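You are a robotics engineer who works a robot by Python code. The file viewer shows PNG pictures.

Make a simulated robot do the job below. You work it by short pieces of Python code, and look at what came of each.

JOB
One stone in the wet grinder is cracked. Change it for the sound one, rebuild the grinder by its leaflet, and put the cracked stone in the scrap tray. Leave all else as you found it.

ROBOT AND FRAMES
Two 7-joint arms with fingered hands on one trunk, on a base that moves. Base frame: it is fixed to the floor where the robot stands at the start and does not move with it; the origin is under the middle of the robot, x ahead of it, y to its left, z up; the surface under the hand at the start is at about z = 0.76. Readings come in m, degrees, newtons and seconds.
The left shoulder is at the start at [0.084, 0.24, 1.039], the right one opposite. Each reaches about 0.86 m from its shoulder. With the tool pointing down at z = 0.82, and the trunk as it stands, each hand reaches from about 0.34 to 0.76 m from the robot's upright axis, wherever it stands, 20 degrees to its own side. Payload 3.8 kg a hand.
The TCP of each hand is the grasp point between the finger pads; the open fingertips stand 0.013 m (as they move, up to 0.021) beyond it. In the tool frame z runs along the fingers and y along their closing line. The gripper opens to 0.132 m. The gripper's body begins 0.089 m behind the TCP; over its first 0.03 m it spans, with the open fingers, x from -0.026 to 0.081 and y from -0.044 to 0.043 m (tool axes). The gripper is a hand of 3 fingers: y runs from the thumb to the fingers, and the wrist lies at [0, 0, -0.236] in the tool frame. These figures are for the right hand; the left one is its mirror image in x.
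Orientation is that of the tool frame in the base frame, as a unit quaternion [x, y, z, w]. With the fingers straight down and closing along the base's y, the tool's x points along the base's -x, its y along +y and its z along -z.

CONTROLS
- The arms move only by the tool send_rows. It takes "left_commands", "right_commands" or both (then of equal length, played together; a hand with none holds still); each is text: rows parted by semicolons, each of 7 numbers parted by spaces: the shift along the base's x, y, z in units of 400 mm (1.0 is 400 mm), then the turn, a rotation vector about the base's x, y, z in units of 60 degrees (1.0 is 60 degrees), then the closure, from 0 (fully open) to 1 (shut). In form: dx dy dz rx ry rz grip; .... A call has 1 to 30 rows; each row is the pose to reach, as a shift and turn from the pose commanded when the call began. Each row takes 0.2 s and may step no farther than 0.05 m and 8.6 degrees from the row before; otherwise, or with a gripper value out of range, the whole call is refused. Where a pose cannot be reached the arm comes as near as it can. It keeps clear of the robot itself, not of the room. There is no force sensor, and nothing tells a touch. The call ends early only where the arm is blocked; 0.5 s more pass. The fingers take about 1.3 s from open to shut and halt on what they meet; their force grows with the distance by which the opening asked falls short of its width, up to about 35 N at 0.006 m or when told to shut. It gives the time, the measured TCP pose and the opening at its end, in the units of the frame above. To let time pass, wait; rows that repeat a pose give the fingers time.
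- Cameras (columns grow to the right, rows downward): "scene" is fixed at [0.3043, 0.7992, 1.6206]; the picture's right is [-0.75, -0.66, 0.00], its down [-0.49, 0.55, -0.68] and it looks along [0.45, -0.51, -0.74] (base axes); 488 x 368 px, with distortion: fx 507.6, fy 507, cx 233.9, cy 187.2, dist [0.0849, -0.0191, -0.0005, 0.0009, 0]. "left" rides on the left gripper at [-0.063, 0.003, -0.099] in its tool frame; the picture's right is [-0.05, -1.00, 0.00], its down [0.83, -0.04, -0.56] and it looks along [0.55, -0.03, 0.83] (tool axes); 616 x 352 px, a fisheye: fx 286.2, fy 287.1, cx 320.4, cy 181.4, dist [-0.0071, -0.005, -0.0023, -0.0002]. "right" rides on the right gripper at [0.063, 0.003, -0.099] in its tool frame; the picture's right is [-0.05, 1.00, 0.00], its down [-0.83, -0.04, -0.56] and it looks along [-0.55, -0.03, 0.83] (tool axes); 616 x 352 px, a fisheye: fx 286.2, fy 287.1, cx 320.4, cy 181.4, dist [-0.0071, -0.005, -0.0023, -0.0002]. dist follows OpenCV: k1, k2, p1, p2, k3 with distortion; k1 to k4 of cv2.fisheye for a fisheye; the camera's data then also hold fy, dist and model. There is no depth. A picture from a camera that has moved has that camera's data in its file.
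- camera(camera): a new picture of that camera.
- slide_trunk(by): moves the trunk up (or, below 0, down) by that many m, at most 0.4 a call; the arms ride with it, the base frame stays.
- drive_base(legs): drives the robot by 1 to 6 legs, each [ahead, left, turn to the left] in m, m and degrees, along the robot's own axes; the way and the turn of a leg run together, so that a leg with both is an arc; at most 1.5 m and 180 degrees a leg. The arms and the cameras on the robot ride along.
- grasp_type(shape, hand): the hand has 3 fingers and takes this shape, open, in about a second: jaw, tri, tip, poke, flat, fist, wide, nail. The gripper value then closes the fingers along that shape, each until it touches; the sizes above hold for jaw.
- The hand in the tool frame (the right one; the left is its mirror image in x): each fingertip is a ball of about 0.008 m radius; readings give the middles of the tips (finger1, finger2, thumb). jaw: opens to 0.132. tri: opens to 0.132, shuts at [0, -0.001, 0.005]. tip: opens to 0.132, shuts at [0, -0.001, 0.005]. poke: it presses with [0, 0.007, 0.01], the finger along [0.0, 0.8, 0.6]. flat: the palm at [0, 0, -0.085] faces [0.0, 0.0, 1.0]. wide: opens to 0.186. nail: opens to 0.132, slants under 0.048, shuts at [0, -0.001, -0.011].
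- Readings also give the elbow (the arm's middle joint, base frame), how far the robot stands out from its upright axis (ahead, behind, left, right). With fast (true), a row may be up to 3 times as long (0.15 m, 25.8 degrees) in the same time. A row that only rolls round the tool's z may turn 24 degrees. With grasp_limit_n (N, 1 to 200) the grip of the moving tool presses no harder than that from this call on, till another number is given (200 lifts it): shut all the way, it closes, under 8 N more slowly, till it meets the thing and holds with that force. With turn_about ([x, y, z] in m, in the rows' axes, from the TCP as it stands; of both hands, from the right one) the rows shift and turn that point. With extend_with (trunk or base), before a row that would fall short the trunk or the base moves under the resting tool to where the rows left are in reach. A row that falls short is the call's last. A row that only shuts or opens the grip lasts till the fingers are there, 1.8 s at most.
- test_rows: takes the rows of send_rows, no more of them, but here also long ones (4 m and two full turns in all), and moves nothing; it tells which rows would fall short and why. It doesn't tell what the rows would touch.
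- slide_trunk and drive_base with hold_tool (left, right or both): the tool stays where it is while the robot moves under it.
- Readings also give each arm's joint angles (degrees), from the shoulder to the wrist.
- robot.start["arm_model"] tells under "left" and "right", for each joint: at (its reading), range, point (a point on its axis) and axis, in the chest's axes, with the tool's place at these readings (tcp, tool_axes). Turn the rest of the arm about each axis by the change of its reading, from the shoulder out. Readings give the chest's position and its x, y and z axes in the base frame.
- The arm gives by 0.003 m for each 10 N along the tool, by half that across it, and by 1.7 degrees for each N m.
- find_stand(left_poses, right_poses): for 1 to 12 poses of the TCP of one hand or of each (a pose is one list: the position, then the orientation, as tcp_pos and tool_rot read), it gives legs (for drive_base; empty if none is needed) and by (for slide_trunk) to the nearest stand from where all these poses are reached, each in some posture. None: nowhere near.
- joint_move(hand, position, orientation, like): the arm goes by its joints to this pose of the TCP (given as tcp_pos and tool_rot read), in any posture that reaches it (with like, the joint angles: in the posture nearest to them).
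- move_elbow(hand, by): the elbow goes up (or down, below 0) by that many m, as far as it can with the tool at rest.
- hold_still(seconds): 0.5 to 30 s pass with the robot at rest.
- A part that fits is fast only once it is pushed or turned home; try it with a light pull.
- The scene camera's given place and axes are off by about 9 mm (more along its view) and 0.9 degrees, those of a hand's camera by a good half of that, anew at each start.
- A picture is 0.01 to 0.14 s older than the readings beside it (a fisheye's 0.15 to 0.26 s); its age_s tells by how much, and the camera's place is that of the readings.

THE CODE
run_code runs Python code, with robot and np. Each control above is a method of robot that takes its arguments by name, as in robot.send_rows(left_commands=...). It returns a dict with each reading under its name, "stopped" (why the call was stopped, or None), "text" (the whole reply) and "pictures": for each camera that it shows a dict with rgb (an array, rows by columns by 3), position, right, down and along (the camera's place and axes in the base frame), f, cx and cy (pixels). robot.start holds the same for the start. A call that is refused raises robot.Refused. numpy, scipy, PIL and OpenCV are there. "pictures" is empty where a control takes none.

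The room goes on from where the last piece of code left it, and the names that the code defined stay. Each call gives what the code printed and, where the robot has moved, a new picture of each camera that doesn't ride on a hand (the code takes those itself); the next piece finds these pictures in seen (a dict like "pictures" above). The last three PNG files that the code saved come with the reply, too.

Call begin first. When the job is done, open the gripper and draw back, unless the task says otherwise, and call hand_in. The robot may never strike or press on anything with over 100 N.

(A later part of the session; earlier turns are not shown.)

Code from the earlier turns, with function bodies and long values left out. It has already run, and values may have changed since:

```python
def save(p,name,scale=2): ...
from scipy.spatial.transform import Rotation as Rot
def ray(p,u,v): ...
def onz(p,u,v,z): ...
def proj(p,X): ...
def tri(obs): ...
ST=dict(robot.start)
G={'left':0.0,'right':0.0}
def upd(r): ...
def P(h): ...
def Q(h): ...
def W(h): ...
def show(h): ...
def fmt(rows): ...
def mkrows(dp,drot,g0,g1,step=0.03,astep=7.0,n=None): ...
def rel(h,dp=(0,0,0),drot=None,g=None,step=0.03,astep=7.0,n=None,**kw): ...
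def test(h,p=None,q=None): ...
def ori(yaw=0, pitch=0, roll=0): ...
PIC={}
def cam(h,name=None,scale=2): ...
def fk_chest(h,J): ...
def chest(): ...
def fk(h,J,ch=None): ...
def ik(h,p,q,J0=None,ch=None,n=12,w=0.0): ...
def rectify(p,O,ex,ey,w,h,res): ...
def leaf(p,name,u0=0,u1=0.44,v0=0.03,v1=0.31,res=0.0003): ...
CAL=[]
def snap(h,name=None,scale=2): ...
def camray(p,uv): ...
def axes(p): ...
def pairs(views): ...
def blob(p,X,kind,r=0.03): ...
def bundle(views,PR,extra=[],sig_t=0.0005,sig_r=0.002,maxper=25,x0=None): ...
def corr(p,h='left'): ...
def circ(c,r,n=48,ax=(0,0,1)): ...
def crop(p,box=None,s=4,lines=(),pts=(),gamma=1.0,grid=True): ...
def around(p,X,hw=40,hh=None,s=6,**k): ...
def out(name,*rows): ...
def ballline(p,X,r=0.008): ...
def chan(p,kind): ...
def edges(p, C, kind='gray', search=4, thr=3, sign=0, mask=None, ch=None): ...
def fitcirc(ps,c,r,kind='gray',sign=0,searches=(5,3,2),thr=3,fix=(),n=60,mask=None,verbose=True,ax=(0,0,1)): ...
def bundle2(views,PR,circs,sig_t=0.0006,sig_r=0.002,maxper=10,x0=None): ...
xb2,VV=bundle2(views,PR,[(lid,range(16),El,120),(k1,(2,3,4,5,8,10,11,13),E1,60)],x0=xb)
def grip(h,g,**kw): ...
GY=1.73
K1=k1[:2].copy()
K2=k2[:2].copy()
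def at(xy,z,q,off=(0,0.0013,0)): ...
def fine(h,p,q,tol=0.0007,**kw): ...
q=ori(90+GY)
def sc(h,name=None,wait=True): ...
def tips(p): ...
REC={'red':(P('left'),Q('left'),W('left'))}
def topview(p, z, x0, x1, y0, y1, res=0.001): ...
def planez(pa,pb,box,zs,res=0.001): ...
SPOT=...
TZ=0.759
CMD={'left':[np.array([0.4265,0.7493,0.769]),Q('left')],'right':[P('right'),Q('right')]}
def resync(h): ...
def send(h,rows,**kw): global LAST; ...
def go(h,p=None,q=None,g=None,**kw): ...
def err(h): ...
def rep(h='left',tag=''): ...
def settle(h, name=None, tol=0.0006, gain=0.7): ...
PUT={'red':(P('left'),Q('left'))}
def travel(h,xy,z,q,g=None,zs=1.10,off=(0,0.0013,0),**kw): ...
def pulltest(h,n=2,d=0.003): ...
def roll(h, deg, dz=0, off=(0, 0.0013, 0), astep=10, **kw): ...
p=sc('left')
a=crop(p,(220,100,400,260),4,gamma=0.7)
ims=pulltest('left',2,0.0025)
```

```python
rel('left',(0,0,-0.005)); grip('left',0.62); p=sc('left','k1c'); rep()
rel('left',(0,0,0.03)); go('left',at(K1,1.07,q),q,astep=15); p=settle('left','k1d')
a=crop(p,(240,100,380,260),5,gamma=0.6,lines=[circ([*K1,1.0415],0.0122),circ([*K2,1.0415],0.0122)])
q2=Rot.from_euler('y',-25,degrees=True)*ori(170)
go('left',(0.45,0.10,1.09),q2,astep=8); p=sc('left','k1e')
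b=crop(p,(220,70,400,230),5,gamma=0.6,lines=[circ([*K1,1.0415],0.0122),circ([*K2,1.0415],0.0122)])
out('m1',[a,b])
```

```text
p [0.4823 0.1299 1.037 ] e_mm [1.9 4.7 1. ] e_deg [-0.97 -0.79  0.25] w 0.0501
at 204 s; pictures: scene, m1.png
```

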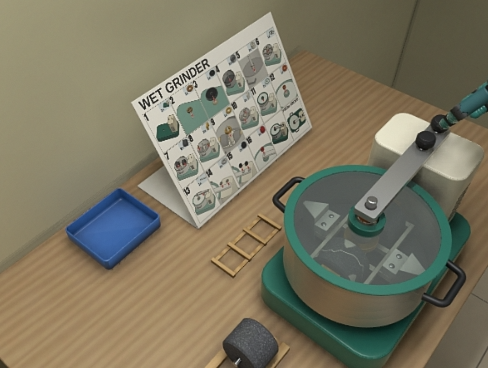

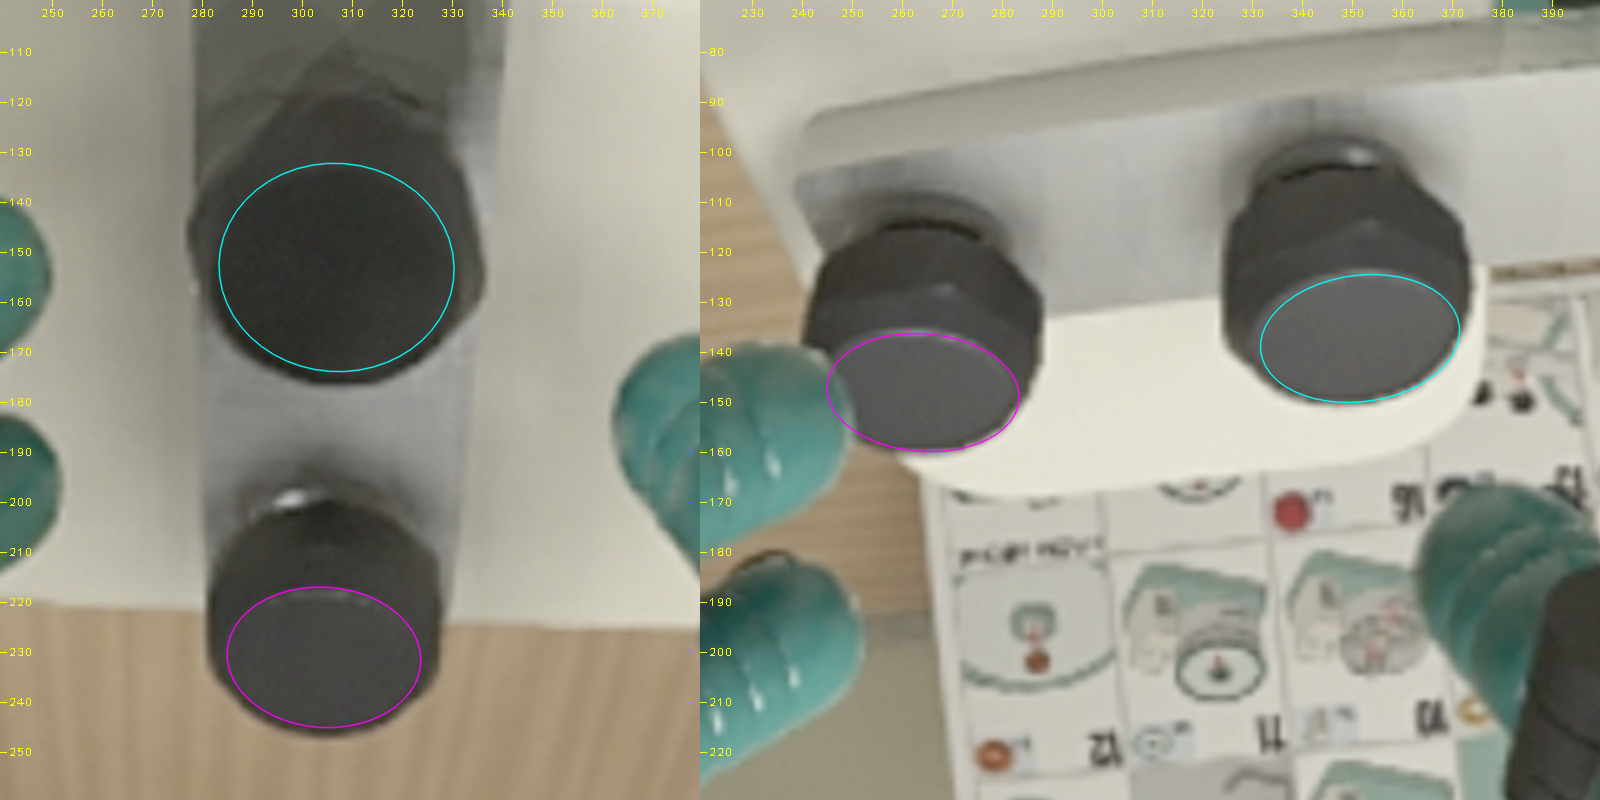

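```python
go('left',at(K1,1.08,q),q,astep=8)
qa=ori(90+GY+80-240)
go('left',at(K1,1.08,ori(10)),ori(10),astep=15); go('left',at(K1,1.065,qa),qa,astep=15); p=settle('left'); rep(); print(ST['left_joint angles'])
go('left',at(K1,1.034,qa),qa,step=0.012); p=settle('left'); rep()
a=crop(p,(220,100,400,260),4,gamma=0.7)
grip('left',1.0,grasp_limit_n=15); p=sc('left'); rep(); ims=[a,crop(p,(220,100,400,260),4,gamma=0.7)]
rel('left',(0,0,0.001))
for i in range(3):
    roll('left',60,astep=8); p=sc('left'); rep(); ims.append(crop(p,(220,100,400,260),4,gamma=0.7))
ims+=pulltest('left',2,0.002)
out('m1',ims[:2],ims[2:4],[ims[4],ims[6]])
```

```text
Traceback (most recent call last):
  File "code43", line 4, in <module>
    go('left',at(K1,1.08,ori(10)),ori(10),astep=15); go('left',at(K1,1.065,qa),qa,astep=15); p=settle('left'); rep(); print(ST['left_joint angles'])
                                                     ~~^^^^^^^^^^^^^^^^^^^^^^^^^^^^^^^^^^^^
  File "code37", line 20, in go
    return rel(h,dp,dr,g,**kw)
  File "code3", line 35, in rel
    return send(h,rows,**kw)
  File "code37", line 7, in send
    r=upd(robot.send_rows(**{h+'_commands':fmt(rows)},**kw)); G[h]=rows[-1][2]; LAST=r
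          ~~~~~~~~~~~~~~~^^^^^^^^^^^^^^^^^^^^^^^^^^^^^^^^^^
Refused: row 1 steps farther than a row can; nothing moved
at 208 s; pictures: scene
```

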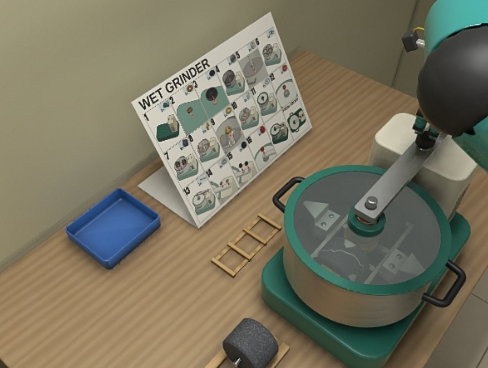

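```python
go('left',at(K1,1.065,qa),qa,astep=8); p=settle('left'); rep(); print(ST['left_joint angles'])
go('left',at(K1,1.034,qa),qa,step=0.012); p=settle('left'); rep()
a=crop(p,(220,100,400,260),4,gamma=0.7)
grip('left',1.0,grasp_limit_n=15); p=sc('left'); rep(); ims=[a,crop(p,(220,100,400,260),4,gamma=0.7)]
rel('left',(0,0,0.001))
for i in range(3):
    roll('left',60,astep=8); p=sc('left'); rep(); ims.append(crop(p,(220,100,400,260),4,gamma=0.7))
ims+=pulltest('left',2,0.002)
out('m1',ims[:2],ims[2:4],[ims[4],ims[6]])
```

```text
p [0.4785 0.1235 1.0647] e_mm [-0.1 -0.3 -0.3] e_deg [ 0.06 -0.73 -0.04] w 0.0506
[112.8, 34.3, -82.0, 91.7, -70.8, 85.2, -78.6]
 p [0.4785 0.1231 1.0331] e_mm [-0.2 -0.6 -0.9] e_deg [ 0.17 -0.02 -0.01] w 0.0506
 p [0.4781 0.1235 1.0332] e_mm [-0.5 -0.2 -0.8] e_deg [ 0.18 -0.01 -0.  ] w 0.0257
 p [0.479  0.1226 1.0349] e_mm [-0.7 -0.3 -0.1] e_deg [-0.51 -0.1  -0.09] w 0.0247
 p [0.4814 0.1217 1.0351] e_mm [ 0.6 -1.7  0.1] e_deg [-0.83 -0.89  0.  ] w 0.0246
 p [0.4825 0.1235 1.0349] e_mm [ 1.5 -1.2 -0.1] e_deg [-0.24 -1.58  0.1 ] w 0.0246
 p [0.4824 0.1234 1.0352] e_mm [ 1.4 -1.2 -1.8] e_deg [-0.22 -1.59  0.11] w 0.0246
 p [0.4819 0.1227 1.0345] e_mm [ 0.9 -2.  -4.5] e_deg [-0.2  -1.51  0.05] w 0.0246
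at 226 s; pictures: scene, m1.png
```

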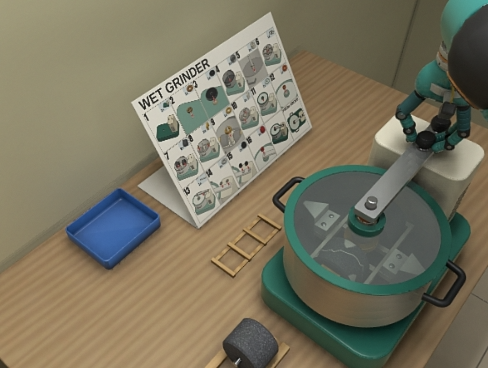

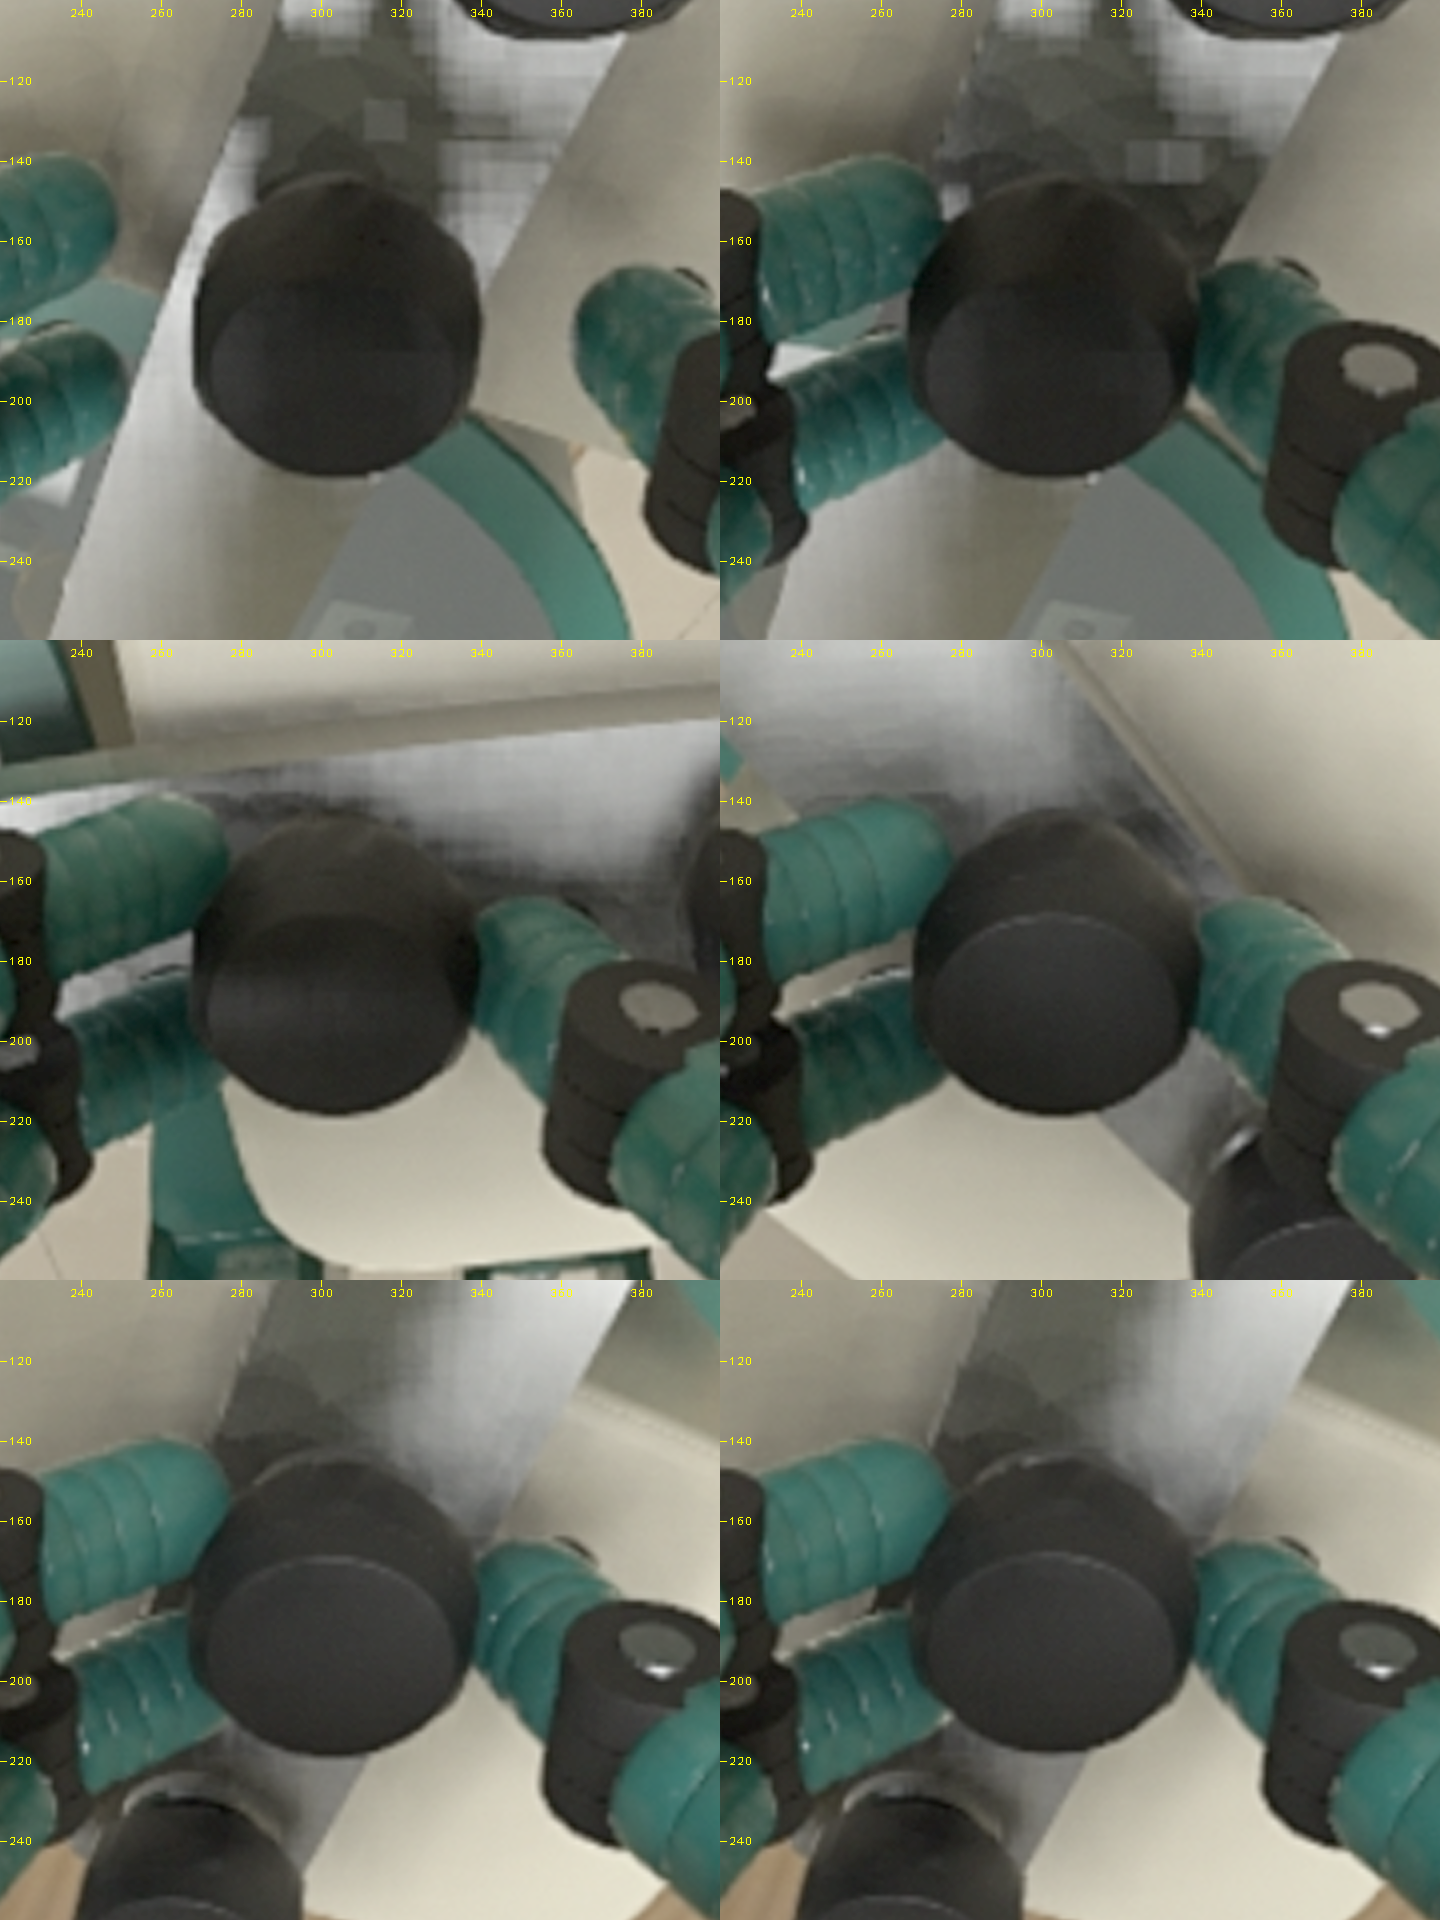

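```python
rel('left',(0,0,-0.004)); grip('left',0.58); p=sc('left'); rep()
rel('left',(0,0,0.04)); p=sc('left'); rep()
E=[]
for yw in (112,50,-10,-68,20,112):
    go('left',at(K1,1.08,ori(yw)),ori(yw),astep=8); p=sc('left'); rep(tag=str(yw)); E.append((yw,*err('left')[1][:2],*err('left')[0]))
q2=Rot.from_euler('y',-40,degrees=True)*ori(160)
test('left',(0.46,0.11,1.07),q2)
```

```text
p [0.4804 0.124  1.0343] e_mm [-0.7 -0.7 -0.7] e_deg [-0.11 -1.47 -0.2 ] w 0.0548
 p [0.4809 0.1249 1.0732] e_mm [-0.1  0.2 -1.8] e_deg [-0.07 -1.54 -0.18] w 0.0548
112 p [0.4801 0.1257 1.0791] e_mm [-1.   1.  -0.9] e_deg [-0.1  -1.53 -0.5 ] w 0.0548
50 p [0.4801 0.1228 1.0798] e_mm [-0.7 -0.5 -0.2] e_deg [-0.82 -1.04  0.03] w 0.0548
-10 p [0.4792 0.1232 1.0786] e_mm [-0.4  0.2 -1.4] e_deg [-0.79 -0.1  -0.2 ] w 0.0548
-68 p [0.4775 0.1233 1.0791] e_mm [-1.1 -0.4 -0.9] e_deg [-0.01 -0.27 -0.27] w 0.0548
20 p [0.4792 0.1236 1.0797] e_mm [-1.1  0.6 -0.3] e_deg [-0.68 -0.39 -0.21] w 0.0548
112 p [0.4811 0.1248 1.0793] e_mm [ 0.1  0.1 -0.7] e_deg [-0.01 -1.5  -0.22] w 0.0548
every row is in reach
left fingertips at the last pose, as now bent (base frame): [[0.445, 0.081, 1.051], [0.463, 0.072, 1.065], [0.473, 0.144, 1.075]]
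at 245 s; pictures: scene
```

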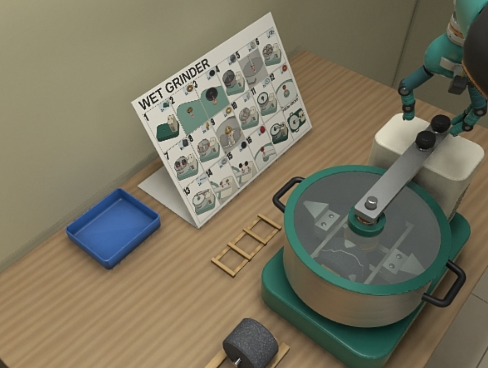

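```python
BI={'left':Rot.from_rotvec(np.radians([0.05,0.83,0])),'right':Rot.identity()}
def send(h,rows,**kw):
    global LAST
    rr=[(d,BI[h].apply(rv),g) for d,rv,g in rows]
    r=upd(robot.send_rows(**{h+'_commands':fmt(rr)},**kw)); G[h]=rows[-1][2]; LAST=r
    head=r['text'].split('time:')[0].strip()
    CMD[h]=[CMD[h][0]+rows[-1][0],Rot.from_rotvec(rows[-1][1])*CMD[h][1]]
    e=P(h)-CMD[h][0]; ea=np.degrees((Q(h)*CMD[h][1].inv()).magnitude())
    if head: print('MSG',head[:400])
    if r['stopped']: print('STOPPED',r['stopped'])
    if np.linalg.norm(e)>0.005 or ea>2: print('off by',e,round(ea,1))
    if r['stopped'] or np.linalg.norm(e)>0.015 or ea>5:
        resync(h); raise RuntimeError('move fell short')
    return r
p=settle('left',gain=1.0); rep()
for yw in (20,-68,20,112):
    go('left',at(K1,1.08,ori(yw)),ori(yw),astep=8); p=sc('left'); rep(tag=str(yw))
go('left',(0.46,0.11,1.07),q2,astep=8); p=sc('left','k1f'); rep()
L_=[circ([*K1,1.0415],0.0122),circ([*K2,1.0415],0.0122),circ([*K1,1.016],0.011),circ([*K2,1.016],0.011)]
out('m1',crop(p,(210,90,410,230),7,gamma=0.6,lines=L_))
```

```text
p [0.4807 0.1244 1.0801] e_mm [-0.4 -0.3  0.1] e_deg [ 0.08 -0.05  0.15] w 0.0548
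20 p [0.4793 0.1239 1.0801] e_mm [-1.   0.9  0.1] e_deg [0.17 0.25 0.1 ] w 0.0548
-68 p [0.4791 0.1227 1.0796] e_mm [ 0.5 -1.1 -0.4] e_deg [ 0.32  0.4  -0.04] w 0.0548
20 p [0.4807 0.1231 1.08  ] e_mm [ 0.5  0.1 -0. ] e_deg [-0.25  0.35  0.13] w 0.0548
112 p [0.4806 0.1243 1.0805] e_mm [-0.4 -0.4  0.5] e_deg [-0.24  0.15 -0.09] w 0.0548
off by [0.0036 0.0008 0.0006] 8.3
Traceback (most recent call last):
  File "code46", line 19, in <module>
    go('left',(0.46,0.11,1.07),q2,astep=8); p=sc('left','k1f'); rep()
    ~~^^^^^^^^^^^^^^^^^^^^^^^^^^^^^^^^^^^^
  File "code37", line 20, in go
    return rel(h,dp,dr,g,**kw)
  File "code3", line 35, in rel
    return send(h,rows,**kw)
  File "code46", line 14, in send
    resync(h); raise RuntimeError('move fell short')
               ^^^^^^^^^^^^^^^^^^^^^^^^^^^^^^^^^^^^^
RuntimeError: move fell short
at 261 s; pictures: scene
```

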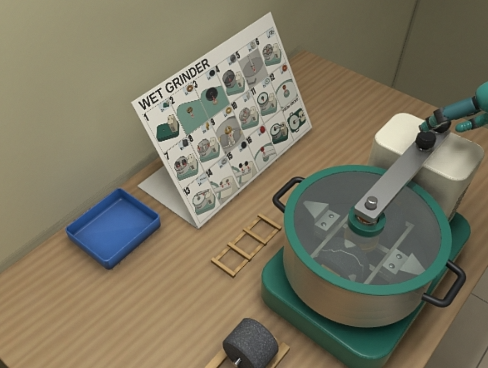

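```python
print(LAST['text'][:900]); p=sc('left','k1f'); rep()
L_=[circ([*K1,1.0415],0.0122),circ([*K2,1.0415],0.0122),circ([*K1,1.016],0.011),circ([*K2,1.016],0.011)]
out('m1',crop(p,(190,90,410,240),6,gamma=0.6,lines=L_))
```

```text
time: 260.9
left_tcp_pos: [0.4636, 0.1108, 1.0706]
left_tool_rot: [0.929, -0.22, 0.293, -0.052]
left_gripper_width: 0.0548
left_shape: jaw
left_fingertips: [[-0.0117, 0.0352, 0.0052], [0.0126, 0.0364, 0.0057], [-0.0002, -0.0369, 0.0038]]
left_joint angles: [170.3, 13.3, -134.9, 119.0, -68.8, 21.6, 172.8]
left_elbow: [0.1877, 0.2497, 1.4911]
left hand out of reach, approached as far as the arm can: row 8 (row 8: joint 1, 7 at its end (1 is at the shoulder); short by 0.004 m and 8.0 degrees)
right_tcp_pos: [0.39, -0.179, 1.2274]
right_tool_rot: [0.0, 1.0, 0.0, 0.001]
right_gripper_width: 0.1317
right_shape: jaw
right_fingertips: [[0.0121, 0.0739, 0.0058], [-0.0116, 0.0743, 0.0056], [0.0005, -0.0749, 0.0039]]
right_joint angles: [105.0, 93.0, -56.5, 109.6, 122.7, -115.2, -39.7]
right_elbow: [0.2029, -0.3678, 1.323]
left joints allow a turn about the tool's z of: [350.0, 0.0]
trunk travel le
 p [0.4639 0.1114 1.0719] e_mm [0.3 0.6 1.3] e_deg [ 0.03 -0.01 -0.06] w 0.0548
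at 261 s; pictures: scene, m1.png
```

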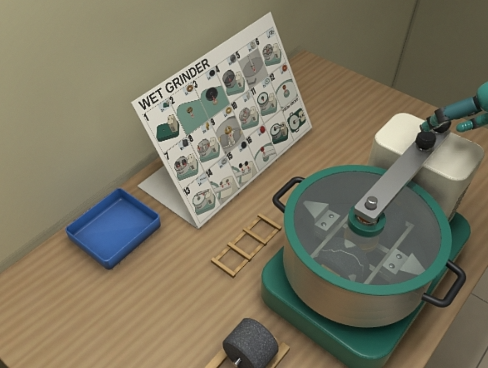

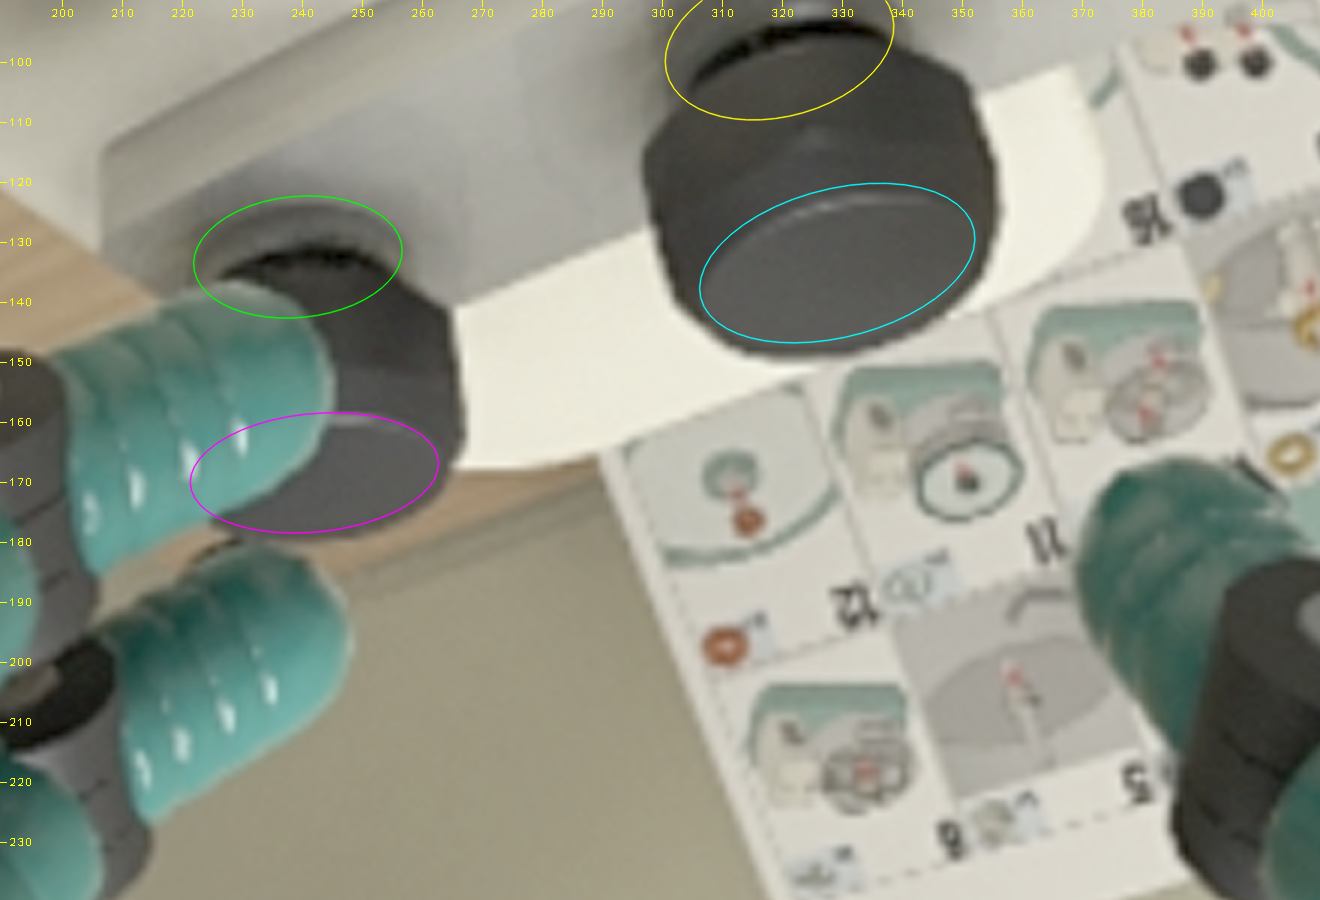

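```python
STD=set(k for k in robot.start.keys())
def send(h,rows,**kw):
    global LAST
    rr=[(d,BI[h].apply(rv),g) for d,rv,g in rows]
    r=upd(robot.send_rows(**{h+'_commands':fmt(rr)},**kw)); G[h]=rows[-1][2]; LAST=r
    msg=[l for l in r['text'].split('\n') if l.split(':')[0] not in STD and 'joints allow' not in l]
    CMD[h]=[CMD[h][0]+rows[-1][0],Rot.from_rotvec(rows[-1][1])*CMD[h][1]]
    e=P(h)-CMD[h][0]; ea=np.degrees((Q(h)*CMD[h][1].inv()).magnitude())
    if msg: print('MSG',msg)
    if r['stopped']: print('STOPPED',r['stopped'])
    if np.linalg.norm(e)>0.005 or ea>2: print('off by',e,round(ea,1))
    if r['stopped'] or any('out of reach' in m for m in msg) or np.linalg.norm(e)>0.02 or ea>6:
        resync(h); raise RuntimeError('move fell short')
    return r
go('left',at(K1,1.085,q),q,astep=6); show('left')
if ST['left_elbow'][2]>1.33:
    upd(robot.move_elbow(hand='left',by=1.28-ST['left_elbow'][2])); show('left')
one=np.ones((352,616))
for nm,p in (('0',VV[14]),('80',PIC['k1e']),('260',PIC['k1f'])):
    o=[]
    for K in (K1,K2):
        C=circ([*K,1.0415],0.0127,60); e=edges(p,C,'gray',4,8,1,one)
        uv=proj(p,C); low=e[(e[:,4]>0.85)]
        d=((low[:,1:3]-uv[low[:,0].astype(int)])*low[:,3:5]).sum(1)
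        s=np.linalg.norm(proj(p,[*K,1.0425])-proj(p,[*K,1.0415])); o.append(np.median(d)/s)
    print(nm,np.round(o,2),round(o[0]-o[1],2))
```

```text
left t=264.2 p=[0.4792 0.1249 1.0878] x=[ 0.028 -1.     0.001] y=[-1.    -0.028  0.001] z=[-0.001 -0.001 -1.   ] w=0.0548 J=[131.5, 34.2, -104.5, 89.7, -50.1, 71.7, 70.1] elb=[0.3569, 0.3852, 1.3992] stop=None
left t=265.7 p=[0.4798 0.1255 1.0871] x=[ 0.034 -0.999  0.001] y=[-0.999 -0.034  0.001] z=[-0.001 -0.001 -1.   ] w=0.0548 J=[107.0, 32.9, -70.7, 89.4, -75.6, 95.1, 82.2] elb=[0.4031, 0.4114, 1.2892] stop=None
0 [0.61 0.76] -0.15
80 [0.1  0.04] 0.06
260 [1.62 0.88] 0.74
at 266 s; pictures: scene
```

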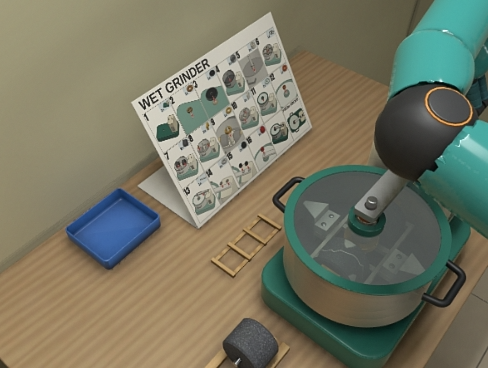

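```python
def ontool(p,u,v,axis,val):
    o,d=ray(p,u,v); o=p['rot'].inv().apply(o-p['tcp']); d=p['rot'].inv().apply(d); return o+d*(val-o[axis])/d[axis]
p=PIC['r5']
print('finger DIP',ontool(p,219.5,154.5,0,-0.021),'PIP',ontool(p,155.5,202.5,0,-0.022))
print('thumb IP',ontool(p,382.5,192,0,-0.009),'MP',ontool(p,454,240,0,-0.010))
p=corr(CAL[7]); print('open finger DIP',ontool(p,132,161,0,-0.021),'PIP',ontool(p,112,212,0,-0.022),'thumb',ontool(p,476,197,0,-0.009),ontool(p,481,248,0,-0.01))
```

```text
finger DIP [-0.021   0.0322 -0.0132] PIP [-0.022   0.0433 -0.0446]
thumb IP [-0.009  -0.0296 -0.0149] MP [-0.01   -0.0495 -0.0421]
open finger DIP [-0.021   0.0689 -0.0197] PIP [-0.022   0.0573 -0.0509] thumb [-0.009  -0.0719 -0.0163] [-0.01   -0.0586 -0.0468]
at 266 s; pictures: none, as the robot has not moved
```

```python
PITCH=0.00125
def stroke(K,y0,y1,z,pre=0.0008,force=15,test_=0.003,pics=None):
    qa=ori(y0); c=CMD['left'][0]
    cur=np.degrees(np.arctan2(*CMD['left'][1].apply([0,1,0])[[0,1]]*[-1,1]))
    go('left',[c[0],c[1],max(c[2],z+0.022)],step=0.012)
    d=y0-cur; n=int(np.ceil(abs(d)/100))
    for i in range(n): rel('left',drot=Rot.from_euler('z',d/n,degrees=True),astep=20)
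    go('left',at(K,z+0.018,qa),qa); settle('left',gain=0.8)
    go('left',at(K,z,qa),qa,step=0.01); p=sc('left'); e0=err('left')[0]
    grip('left',1.0,grasp_limit_n=force); w0=W('left')
    rel('left',(0,0,pre))
    roll('left',y1-y0,dz=PITCH*(y1-y0)/360,astep=8.2); p=sc('left'); rep(tag='turned e0=%s w0=%s'%(e0.round(1),w0))
    if pics is not None: pics.append(crop(p,(220,100,400,260),3,gamma=0.7))
    z1=P('left')[2]
    rel('left',(0,0,test_)); p=sc('left'); rep(tag='   pull')
    return P('left')[2]-z1
def release(g=0.66,back=0.003):
    rel('left',(0,0,-back)); grip('left',g)
ANG={'k1':260,'k2':0}
grip('left',0.66); pics=[]
d=stroke(K1,-68.27,131.73,1.036,pics=pics); ANG['k1']+=200; print(d,ANG)
if d<0.002:
    release(); d=stroke(K1,-108.27,131.73,1.037,pics=pics); ANG['k1']+=240; print(d,ANG)
out('m1',pics)
```

```text
turned e0=[ 0.2  2.2 -0.2] w0=0.0256 p [0.4814 0.1228 1.0371] e_mm [ 0.7 -2.3 -0.4] e_deg [-0.17  0.24  0.31] w 0.0245
   pull p [0.4822 0.1226 1.0377] e_mm [ 1.4 -2.4 -2.7] e_deg [-0.11  0.28  0.37] w 0.0244
0.0006097894788124059 {'k1': 460, 'k2': 0}
turned e0=[-1.1  0.9 -1.1] w0=0.0267 p [0.4808 0.1248 1.037 ] e_mm [ 0.  -0.3 -1.6] e_deg [-0.03  0.35  0.1 ] w 0.0273
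   pull p [0.4814 0.1247 1.0384] e_mm [ 0.6 -0.4 -3.2] e_deg [0.08 0.44 0.15] w 0.0273
0.001429093578970253 {'k1': 700, 'k2': 0}
at 302 s; pictures: scene, m1.png
```

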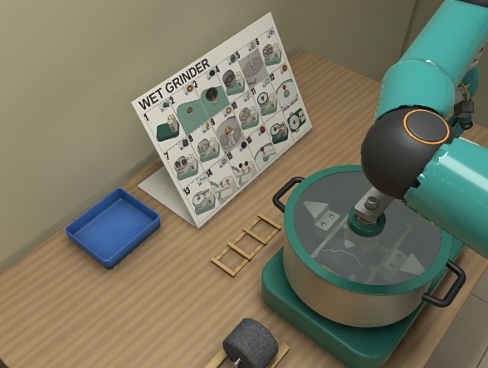

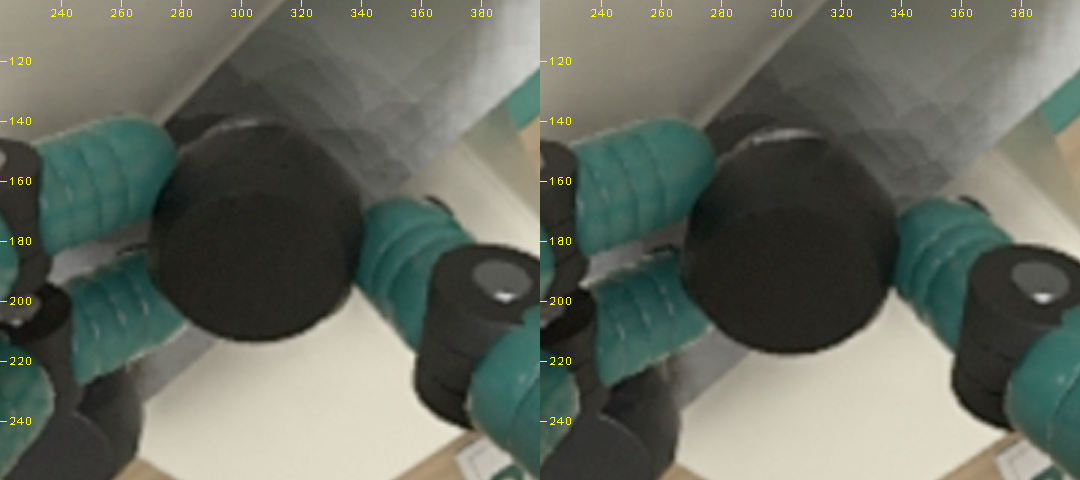

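```python
release(); rel('left',(0,0,0.045),step=0.015)
q2=Rot.from_euler('y',-22,degrees=True)*ori(150)
go('left',(0.45,0.115,1.085),q2,astep=6); p=sc('left','k1g'); show('left')
def rise(p,z0=1.0415):
    o=[]
    for K in (K1,K2):
        z=z0
        for it in range(3):
            C=circ([*K,z],0.0127,60); e=edges(p,C,'gray',5,8,1,one)
            uv=proj(p,C); low=e[(e[:,4]>0.85)]
            d=((low[:,1:3]-uv[low[:,0].astype(int)])*low[:,3:5]).sum(1)
            s=np.linalg.norm(proj(p,[*K,z+.001])-proj(p,[*K,z])); z+=np.median(d)/s/1000 if len(d) else 0
        o.append((z-1.0415)*1000)
    print('rise',np.round(o,2),round(o[0]-o[1],2))
rise(p)
out('m1',around(p,[0.48,0.1,1.03],100,70,s=7,gamma=0.6,lines=L_))
```

```text
left t=306.6 p=[0.4492 0.1147 1.084 ] x=[ 0.806 -0.5    0.316] y=[-0.465 -0.866 -0.186] z=[ 0.367  0.003 -0.93 ] w=0.0445 J=[111.6, 34.0, -73.3, 112.1, -92.3, 91.1, 162.2] elb=[0.397, 0.4099, 1.3121] stop=None
rise [2.49 0.12] 2.38
at 307 s; pictures: scene, m1.png
```

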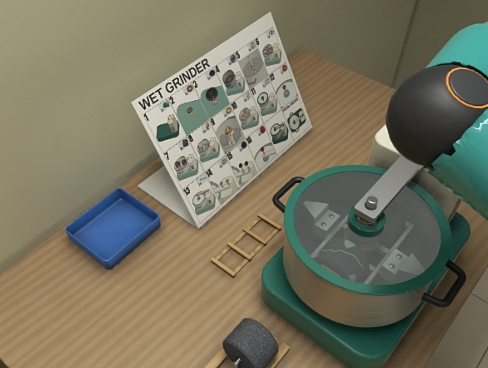

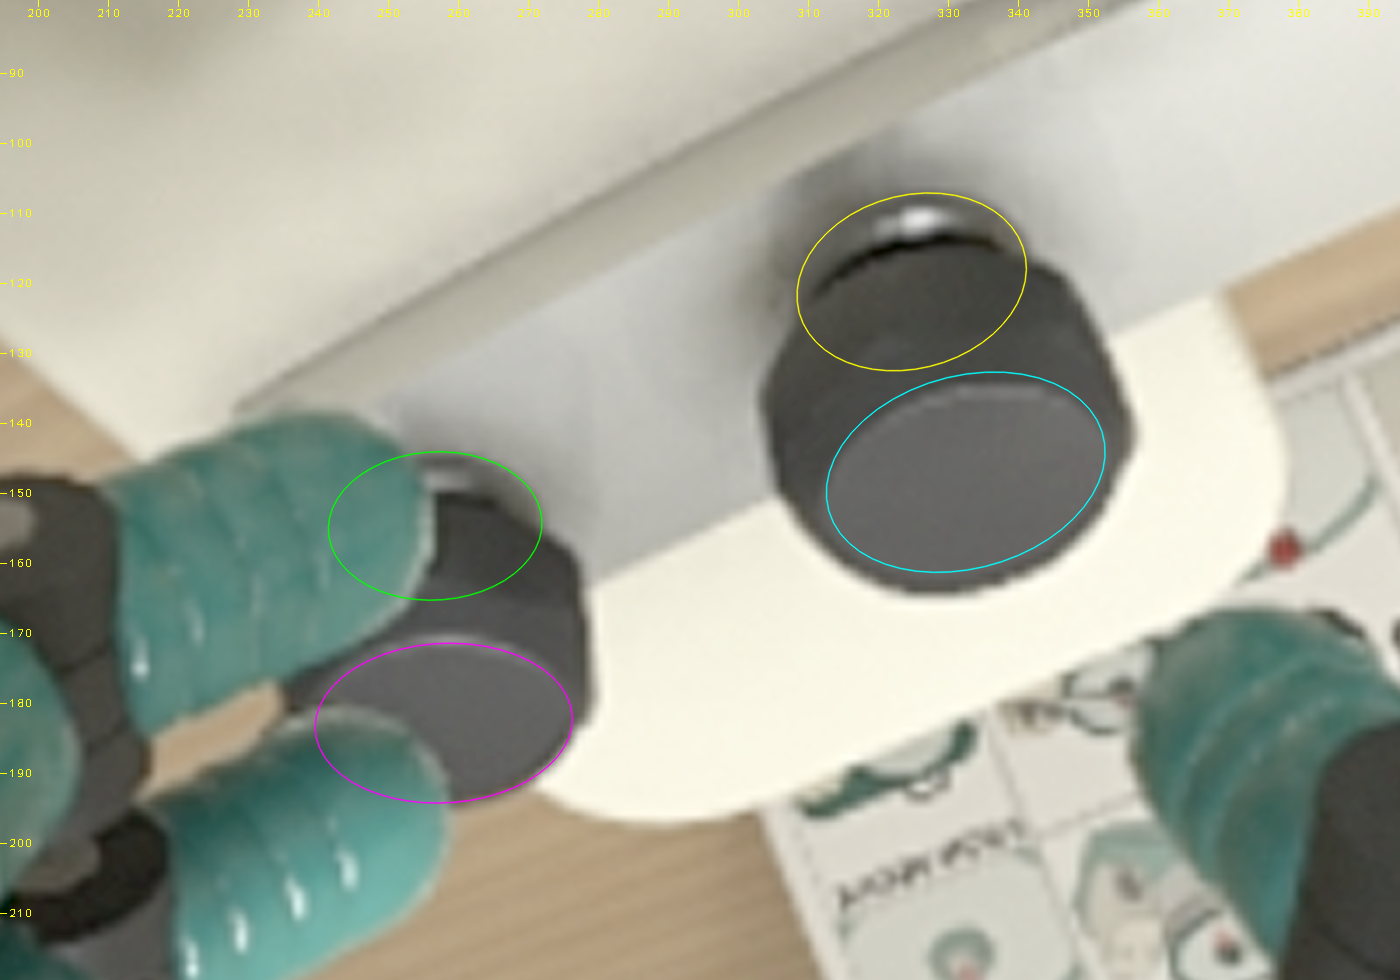

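```python
go('left',at(K1,1.085,q),q,astep=6)
def unscrew(nm,K,nmax,y0=-108.27,y1=131.73):
    pics=[]
    for i in range(nmax):
        z=1.0345+PITCH*ANG[nm]/360
        d=stroke(K,y0,y1,z,pics=pics,test_=0.004); ANG[nm]+=y1-y0; print(nm,ANG[nm],'moved',round(d*1000,1))
        if err('left')[0][2]>-1.8 and d>0.0025: print('FREE?'); break
        release(back=0.004)
    out('m1',*[pics[i:i+3] for i in range(0,len(pics),3)])
unscrew('k1',K1,3)
```

```text
turned e0=[-1.   0.4 -1.3] w0=0.0265 p [0.4806 0.1249 1.0367] e_mm [-0.2 -0.2 -1.9] e_deg [-0.3   0.22 -0.09] w 0.0264
   pull p [0.4824 0.1246 1.038 ] e_mm [ 1.6 -0.5 -4.6] e_deg [-0.36  0.13  0.17] w 0.0258
k1 940.0 moved 1.3
turned e0=[ 1.3  2.3 -0.1] w0=0.0256 p [0.4833 0.1233 1.0382] e_mm [ 2.5 -1.8 -1.2] e_deg [-0.5   0.12 -0.14] w 0.0252
   pull p [0.483  0.1233 1.0398] e_mm [ 2.2 -1.8 -3.6] e_deg [-0.45  0.15 -0.11] w 0.0249
k1 1180.0 moved 1.6
turned e0=[0.1 0.5 0.3] w0=0.0259 p [0.4816 0.1243 1.0396] e_mm [ 0.8 -0.8 -0.7] e_deg [ 0.16  0.13 -0.04] w 0.0253
   pull p [0.4816 0.1245 1.0417] e_mm [ 0.8 -0.5 -2.5] e_deg [ 0.11  0.18 -0.24] w 0.0251
k1 1420.0 moved 2.2
at 367 s; pictures: scene, m1.png
```

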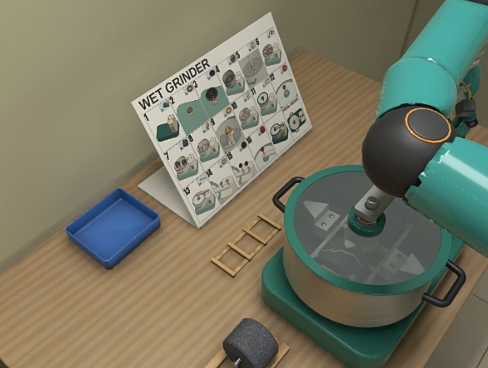

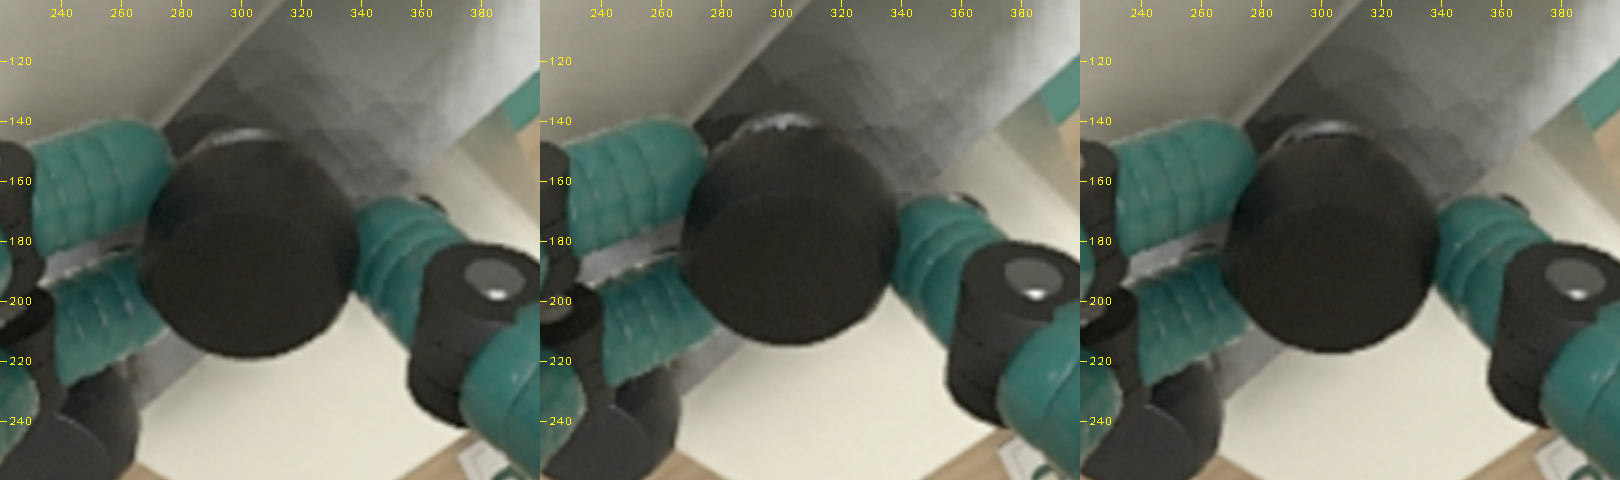

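```python
unscrew('k1',K1,3)
```

```text
turned e0=[ 0.1 -0.6 -1.3] w0=0.026 p [0.4812 0.1249 1.0404] e_mm [ 0.4 -0.2 -0.7] e_deg [-0.04  0.14 -0.27] w 0.0252
   pull p [0.4822 0.1249 1.0449] e_mm [ 1.4 -0.2 -0.2] e_deg [-0.01  0.2  -0.28] w 0.0251
k1 1660.0 moved 4.5
FREE?
at 385 s; pictures: scene, m1.png
```

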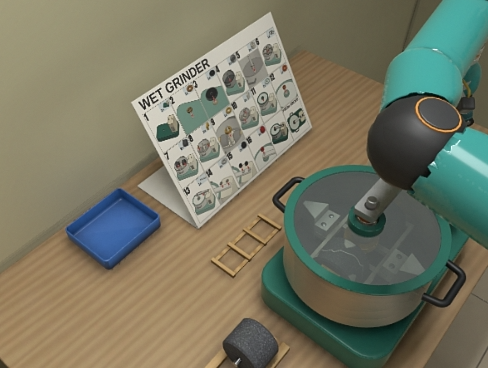

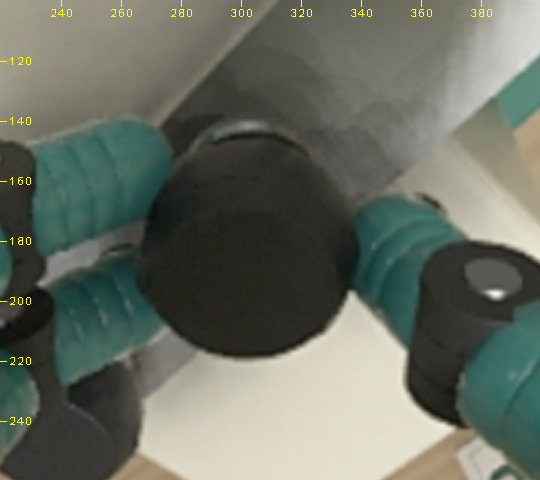

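```python
rel('left',(0,0,0.004)); p=sc('left'); rep(); a=crop(p,(220,80,400,240),4,gamma=0.7)
assert err('left')[0][2]>-2
rel('left',(0,0,0.012),step=0.004); rel('left',(0,0,0.025),step=0.012); p=sc('left','k1h'); rep()
b=crop(p,(220,80,400,240),4,gamma=0.7,lines=[circ([*K1,1.016],0.011)])
out('m1',[a,b])
```

```text
p [0.4815 0.1252 1.0485] e_mm [ 0.7  0.1 -0.6] e_deg [-0.02  0.13 -0.26] w 0.0252
 p [0.4816 0.1253 1.0847] e_mm [ 0.8  0.3 -1.4] e_deg [ 0.04  0.11 -0.26] w 0.0251
at 388 s; pictures: scene, m1.png
```

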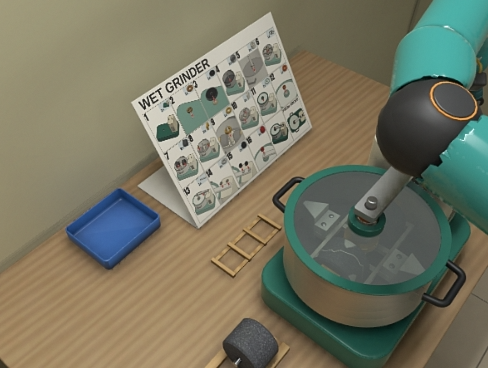

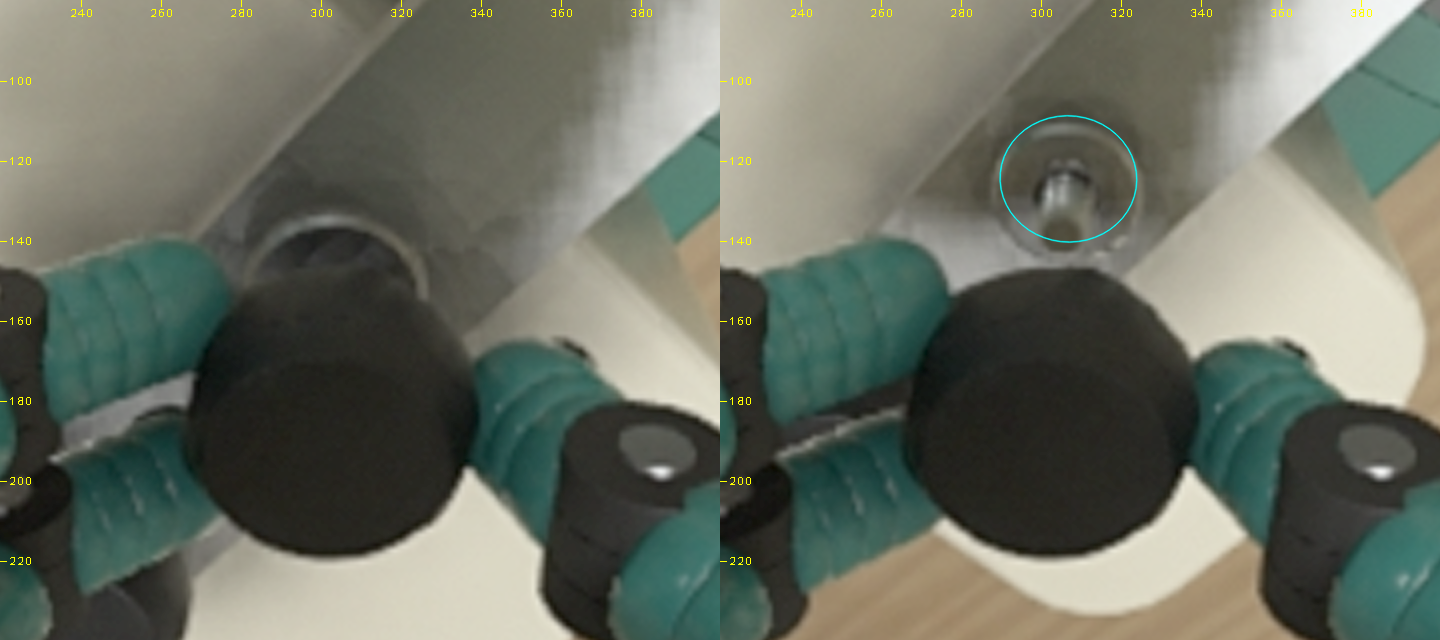

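```python
def touchdown(h,zmin,step=0.0015,thr=1.6,verbose=True):
    p=sc(h); e0=err(h)[0][2]; log=[]
    while CMD[h][0][2]>zmin:
        rel(h,(0,0,-step)); p=sc(h); e=err(h)[0][2]-min(e0,0.5); log.append((round(P(h)[2],4),round(e,1)))
        if e>thr: break
    else:
        print('NO TOUCH',log); return None
    if verbose: print('touch',log)
    return e/1000
def putdown(nm,xy,q,zexp,gopen,off=(0,0.0013,0),zs=1.10,lift=0.04):
    travel('left',xy,zexp+0.03,q,zs=zs,off=off); settle('left',gain=0.6)
    go('left',at(xy,zexp+0.004,q,off),q,step=0.008)
    e=touchdown('left',zexp-0.006); assert e is not None
    rel('left',(0,0,e-0.0005)); p=sc('left',nm+'_put0'); PUT[nm]=(P('left'),Q('left')); rep()
    grip('left',gopen); p=sc('left',nm+'_put1'); a=crop(p,(220,100,400,260),4,gamma=0.7)
    rel('left',(0,0,lift),step=0.012); p=sc('left',nm+'_put2')
    out('m1',[a,crop(p,(220,60,400,220),4,gamma=0.7)])
putdown('k1',SPOT['k1'],q,TZ+0.0145,0.66)
```

```text
touch [(np.float64(0.7755), np.float64(0.6)), (np.float64(0.7743), np.float64(0.9)), (np.float64(0.7742), np.float64(2.3))]
 p [0.426  0.7007 0.7745] e_mm [-0.3 -1.4 -0.2] e_deg [ 0.2   0.17 -0.14] w 0.0244
at 408 s; pictures: scene, m1.png
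```

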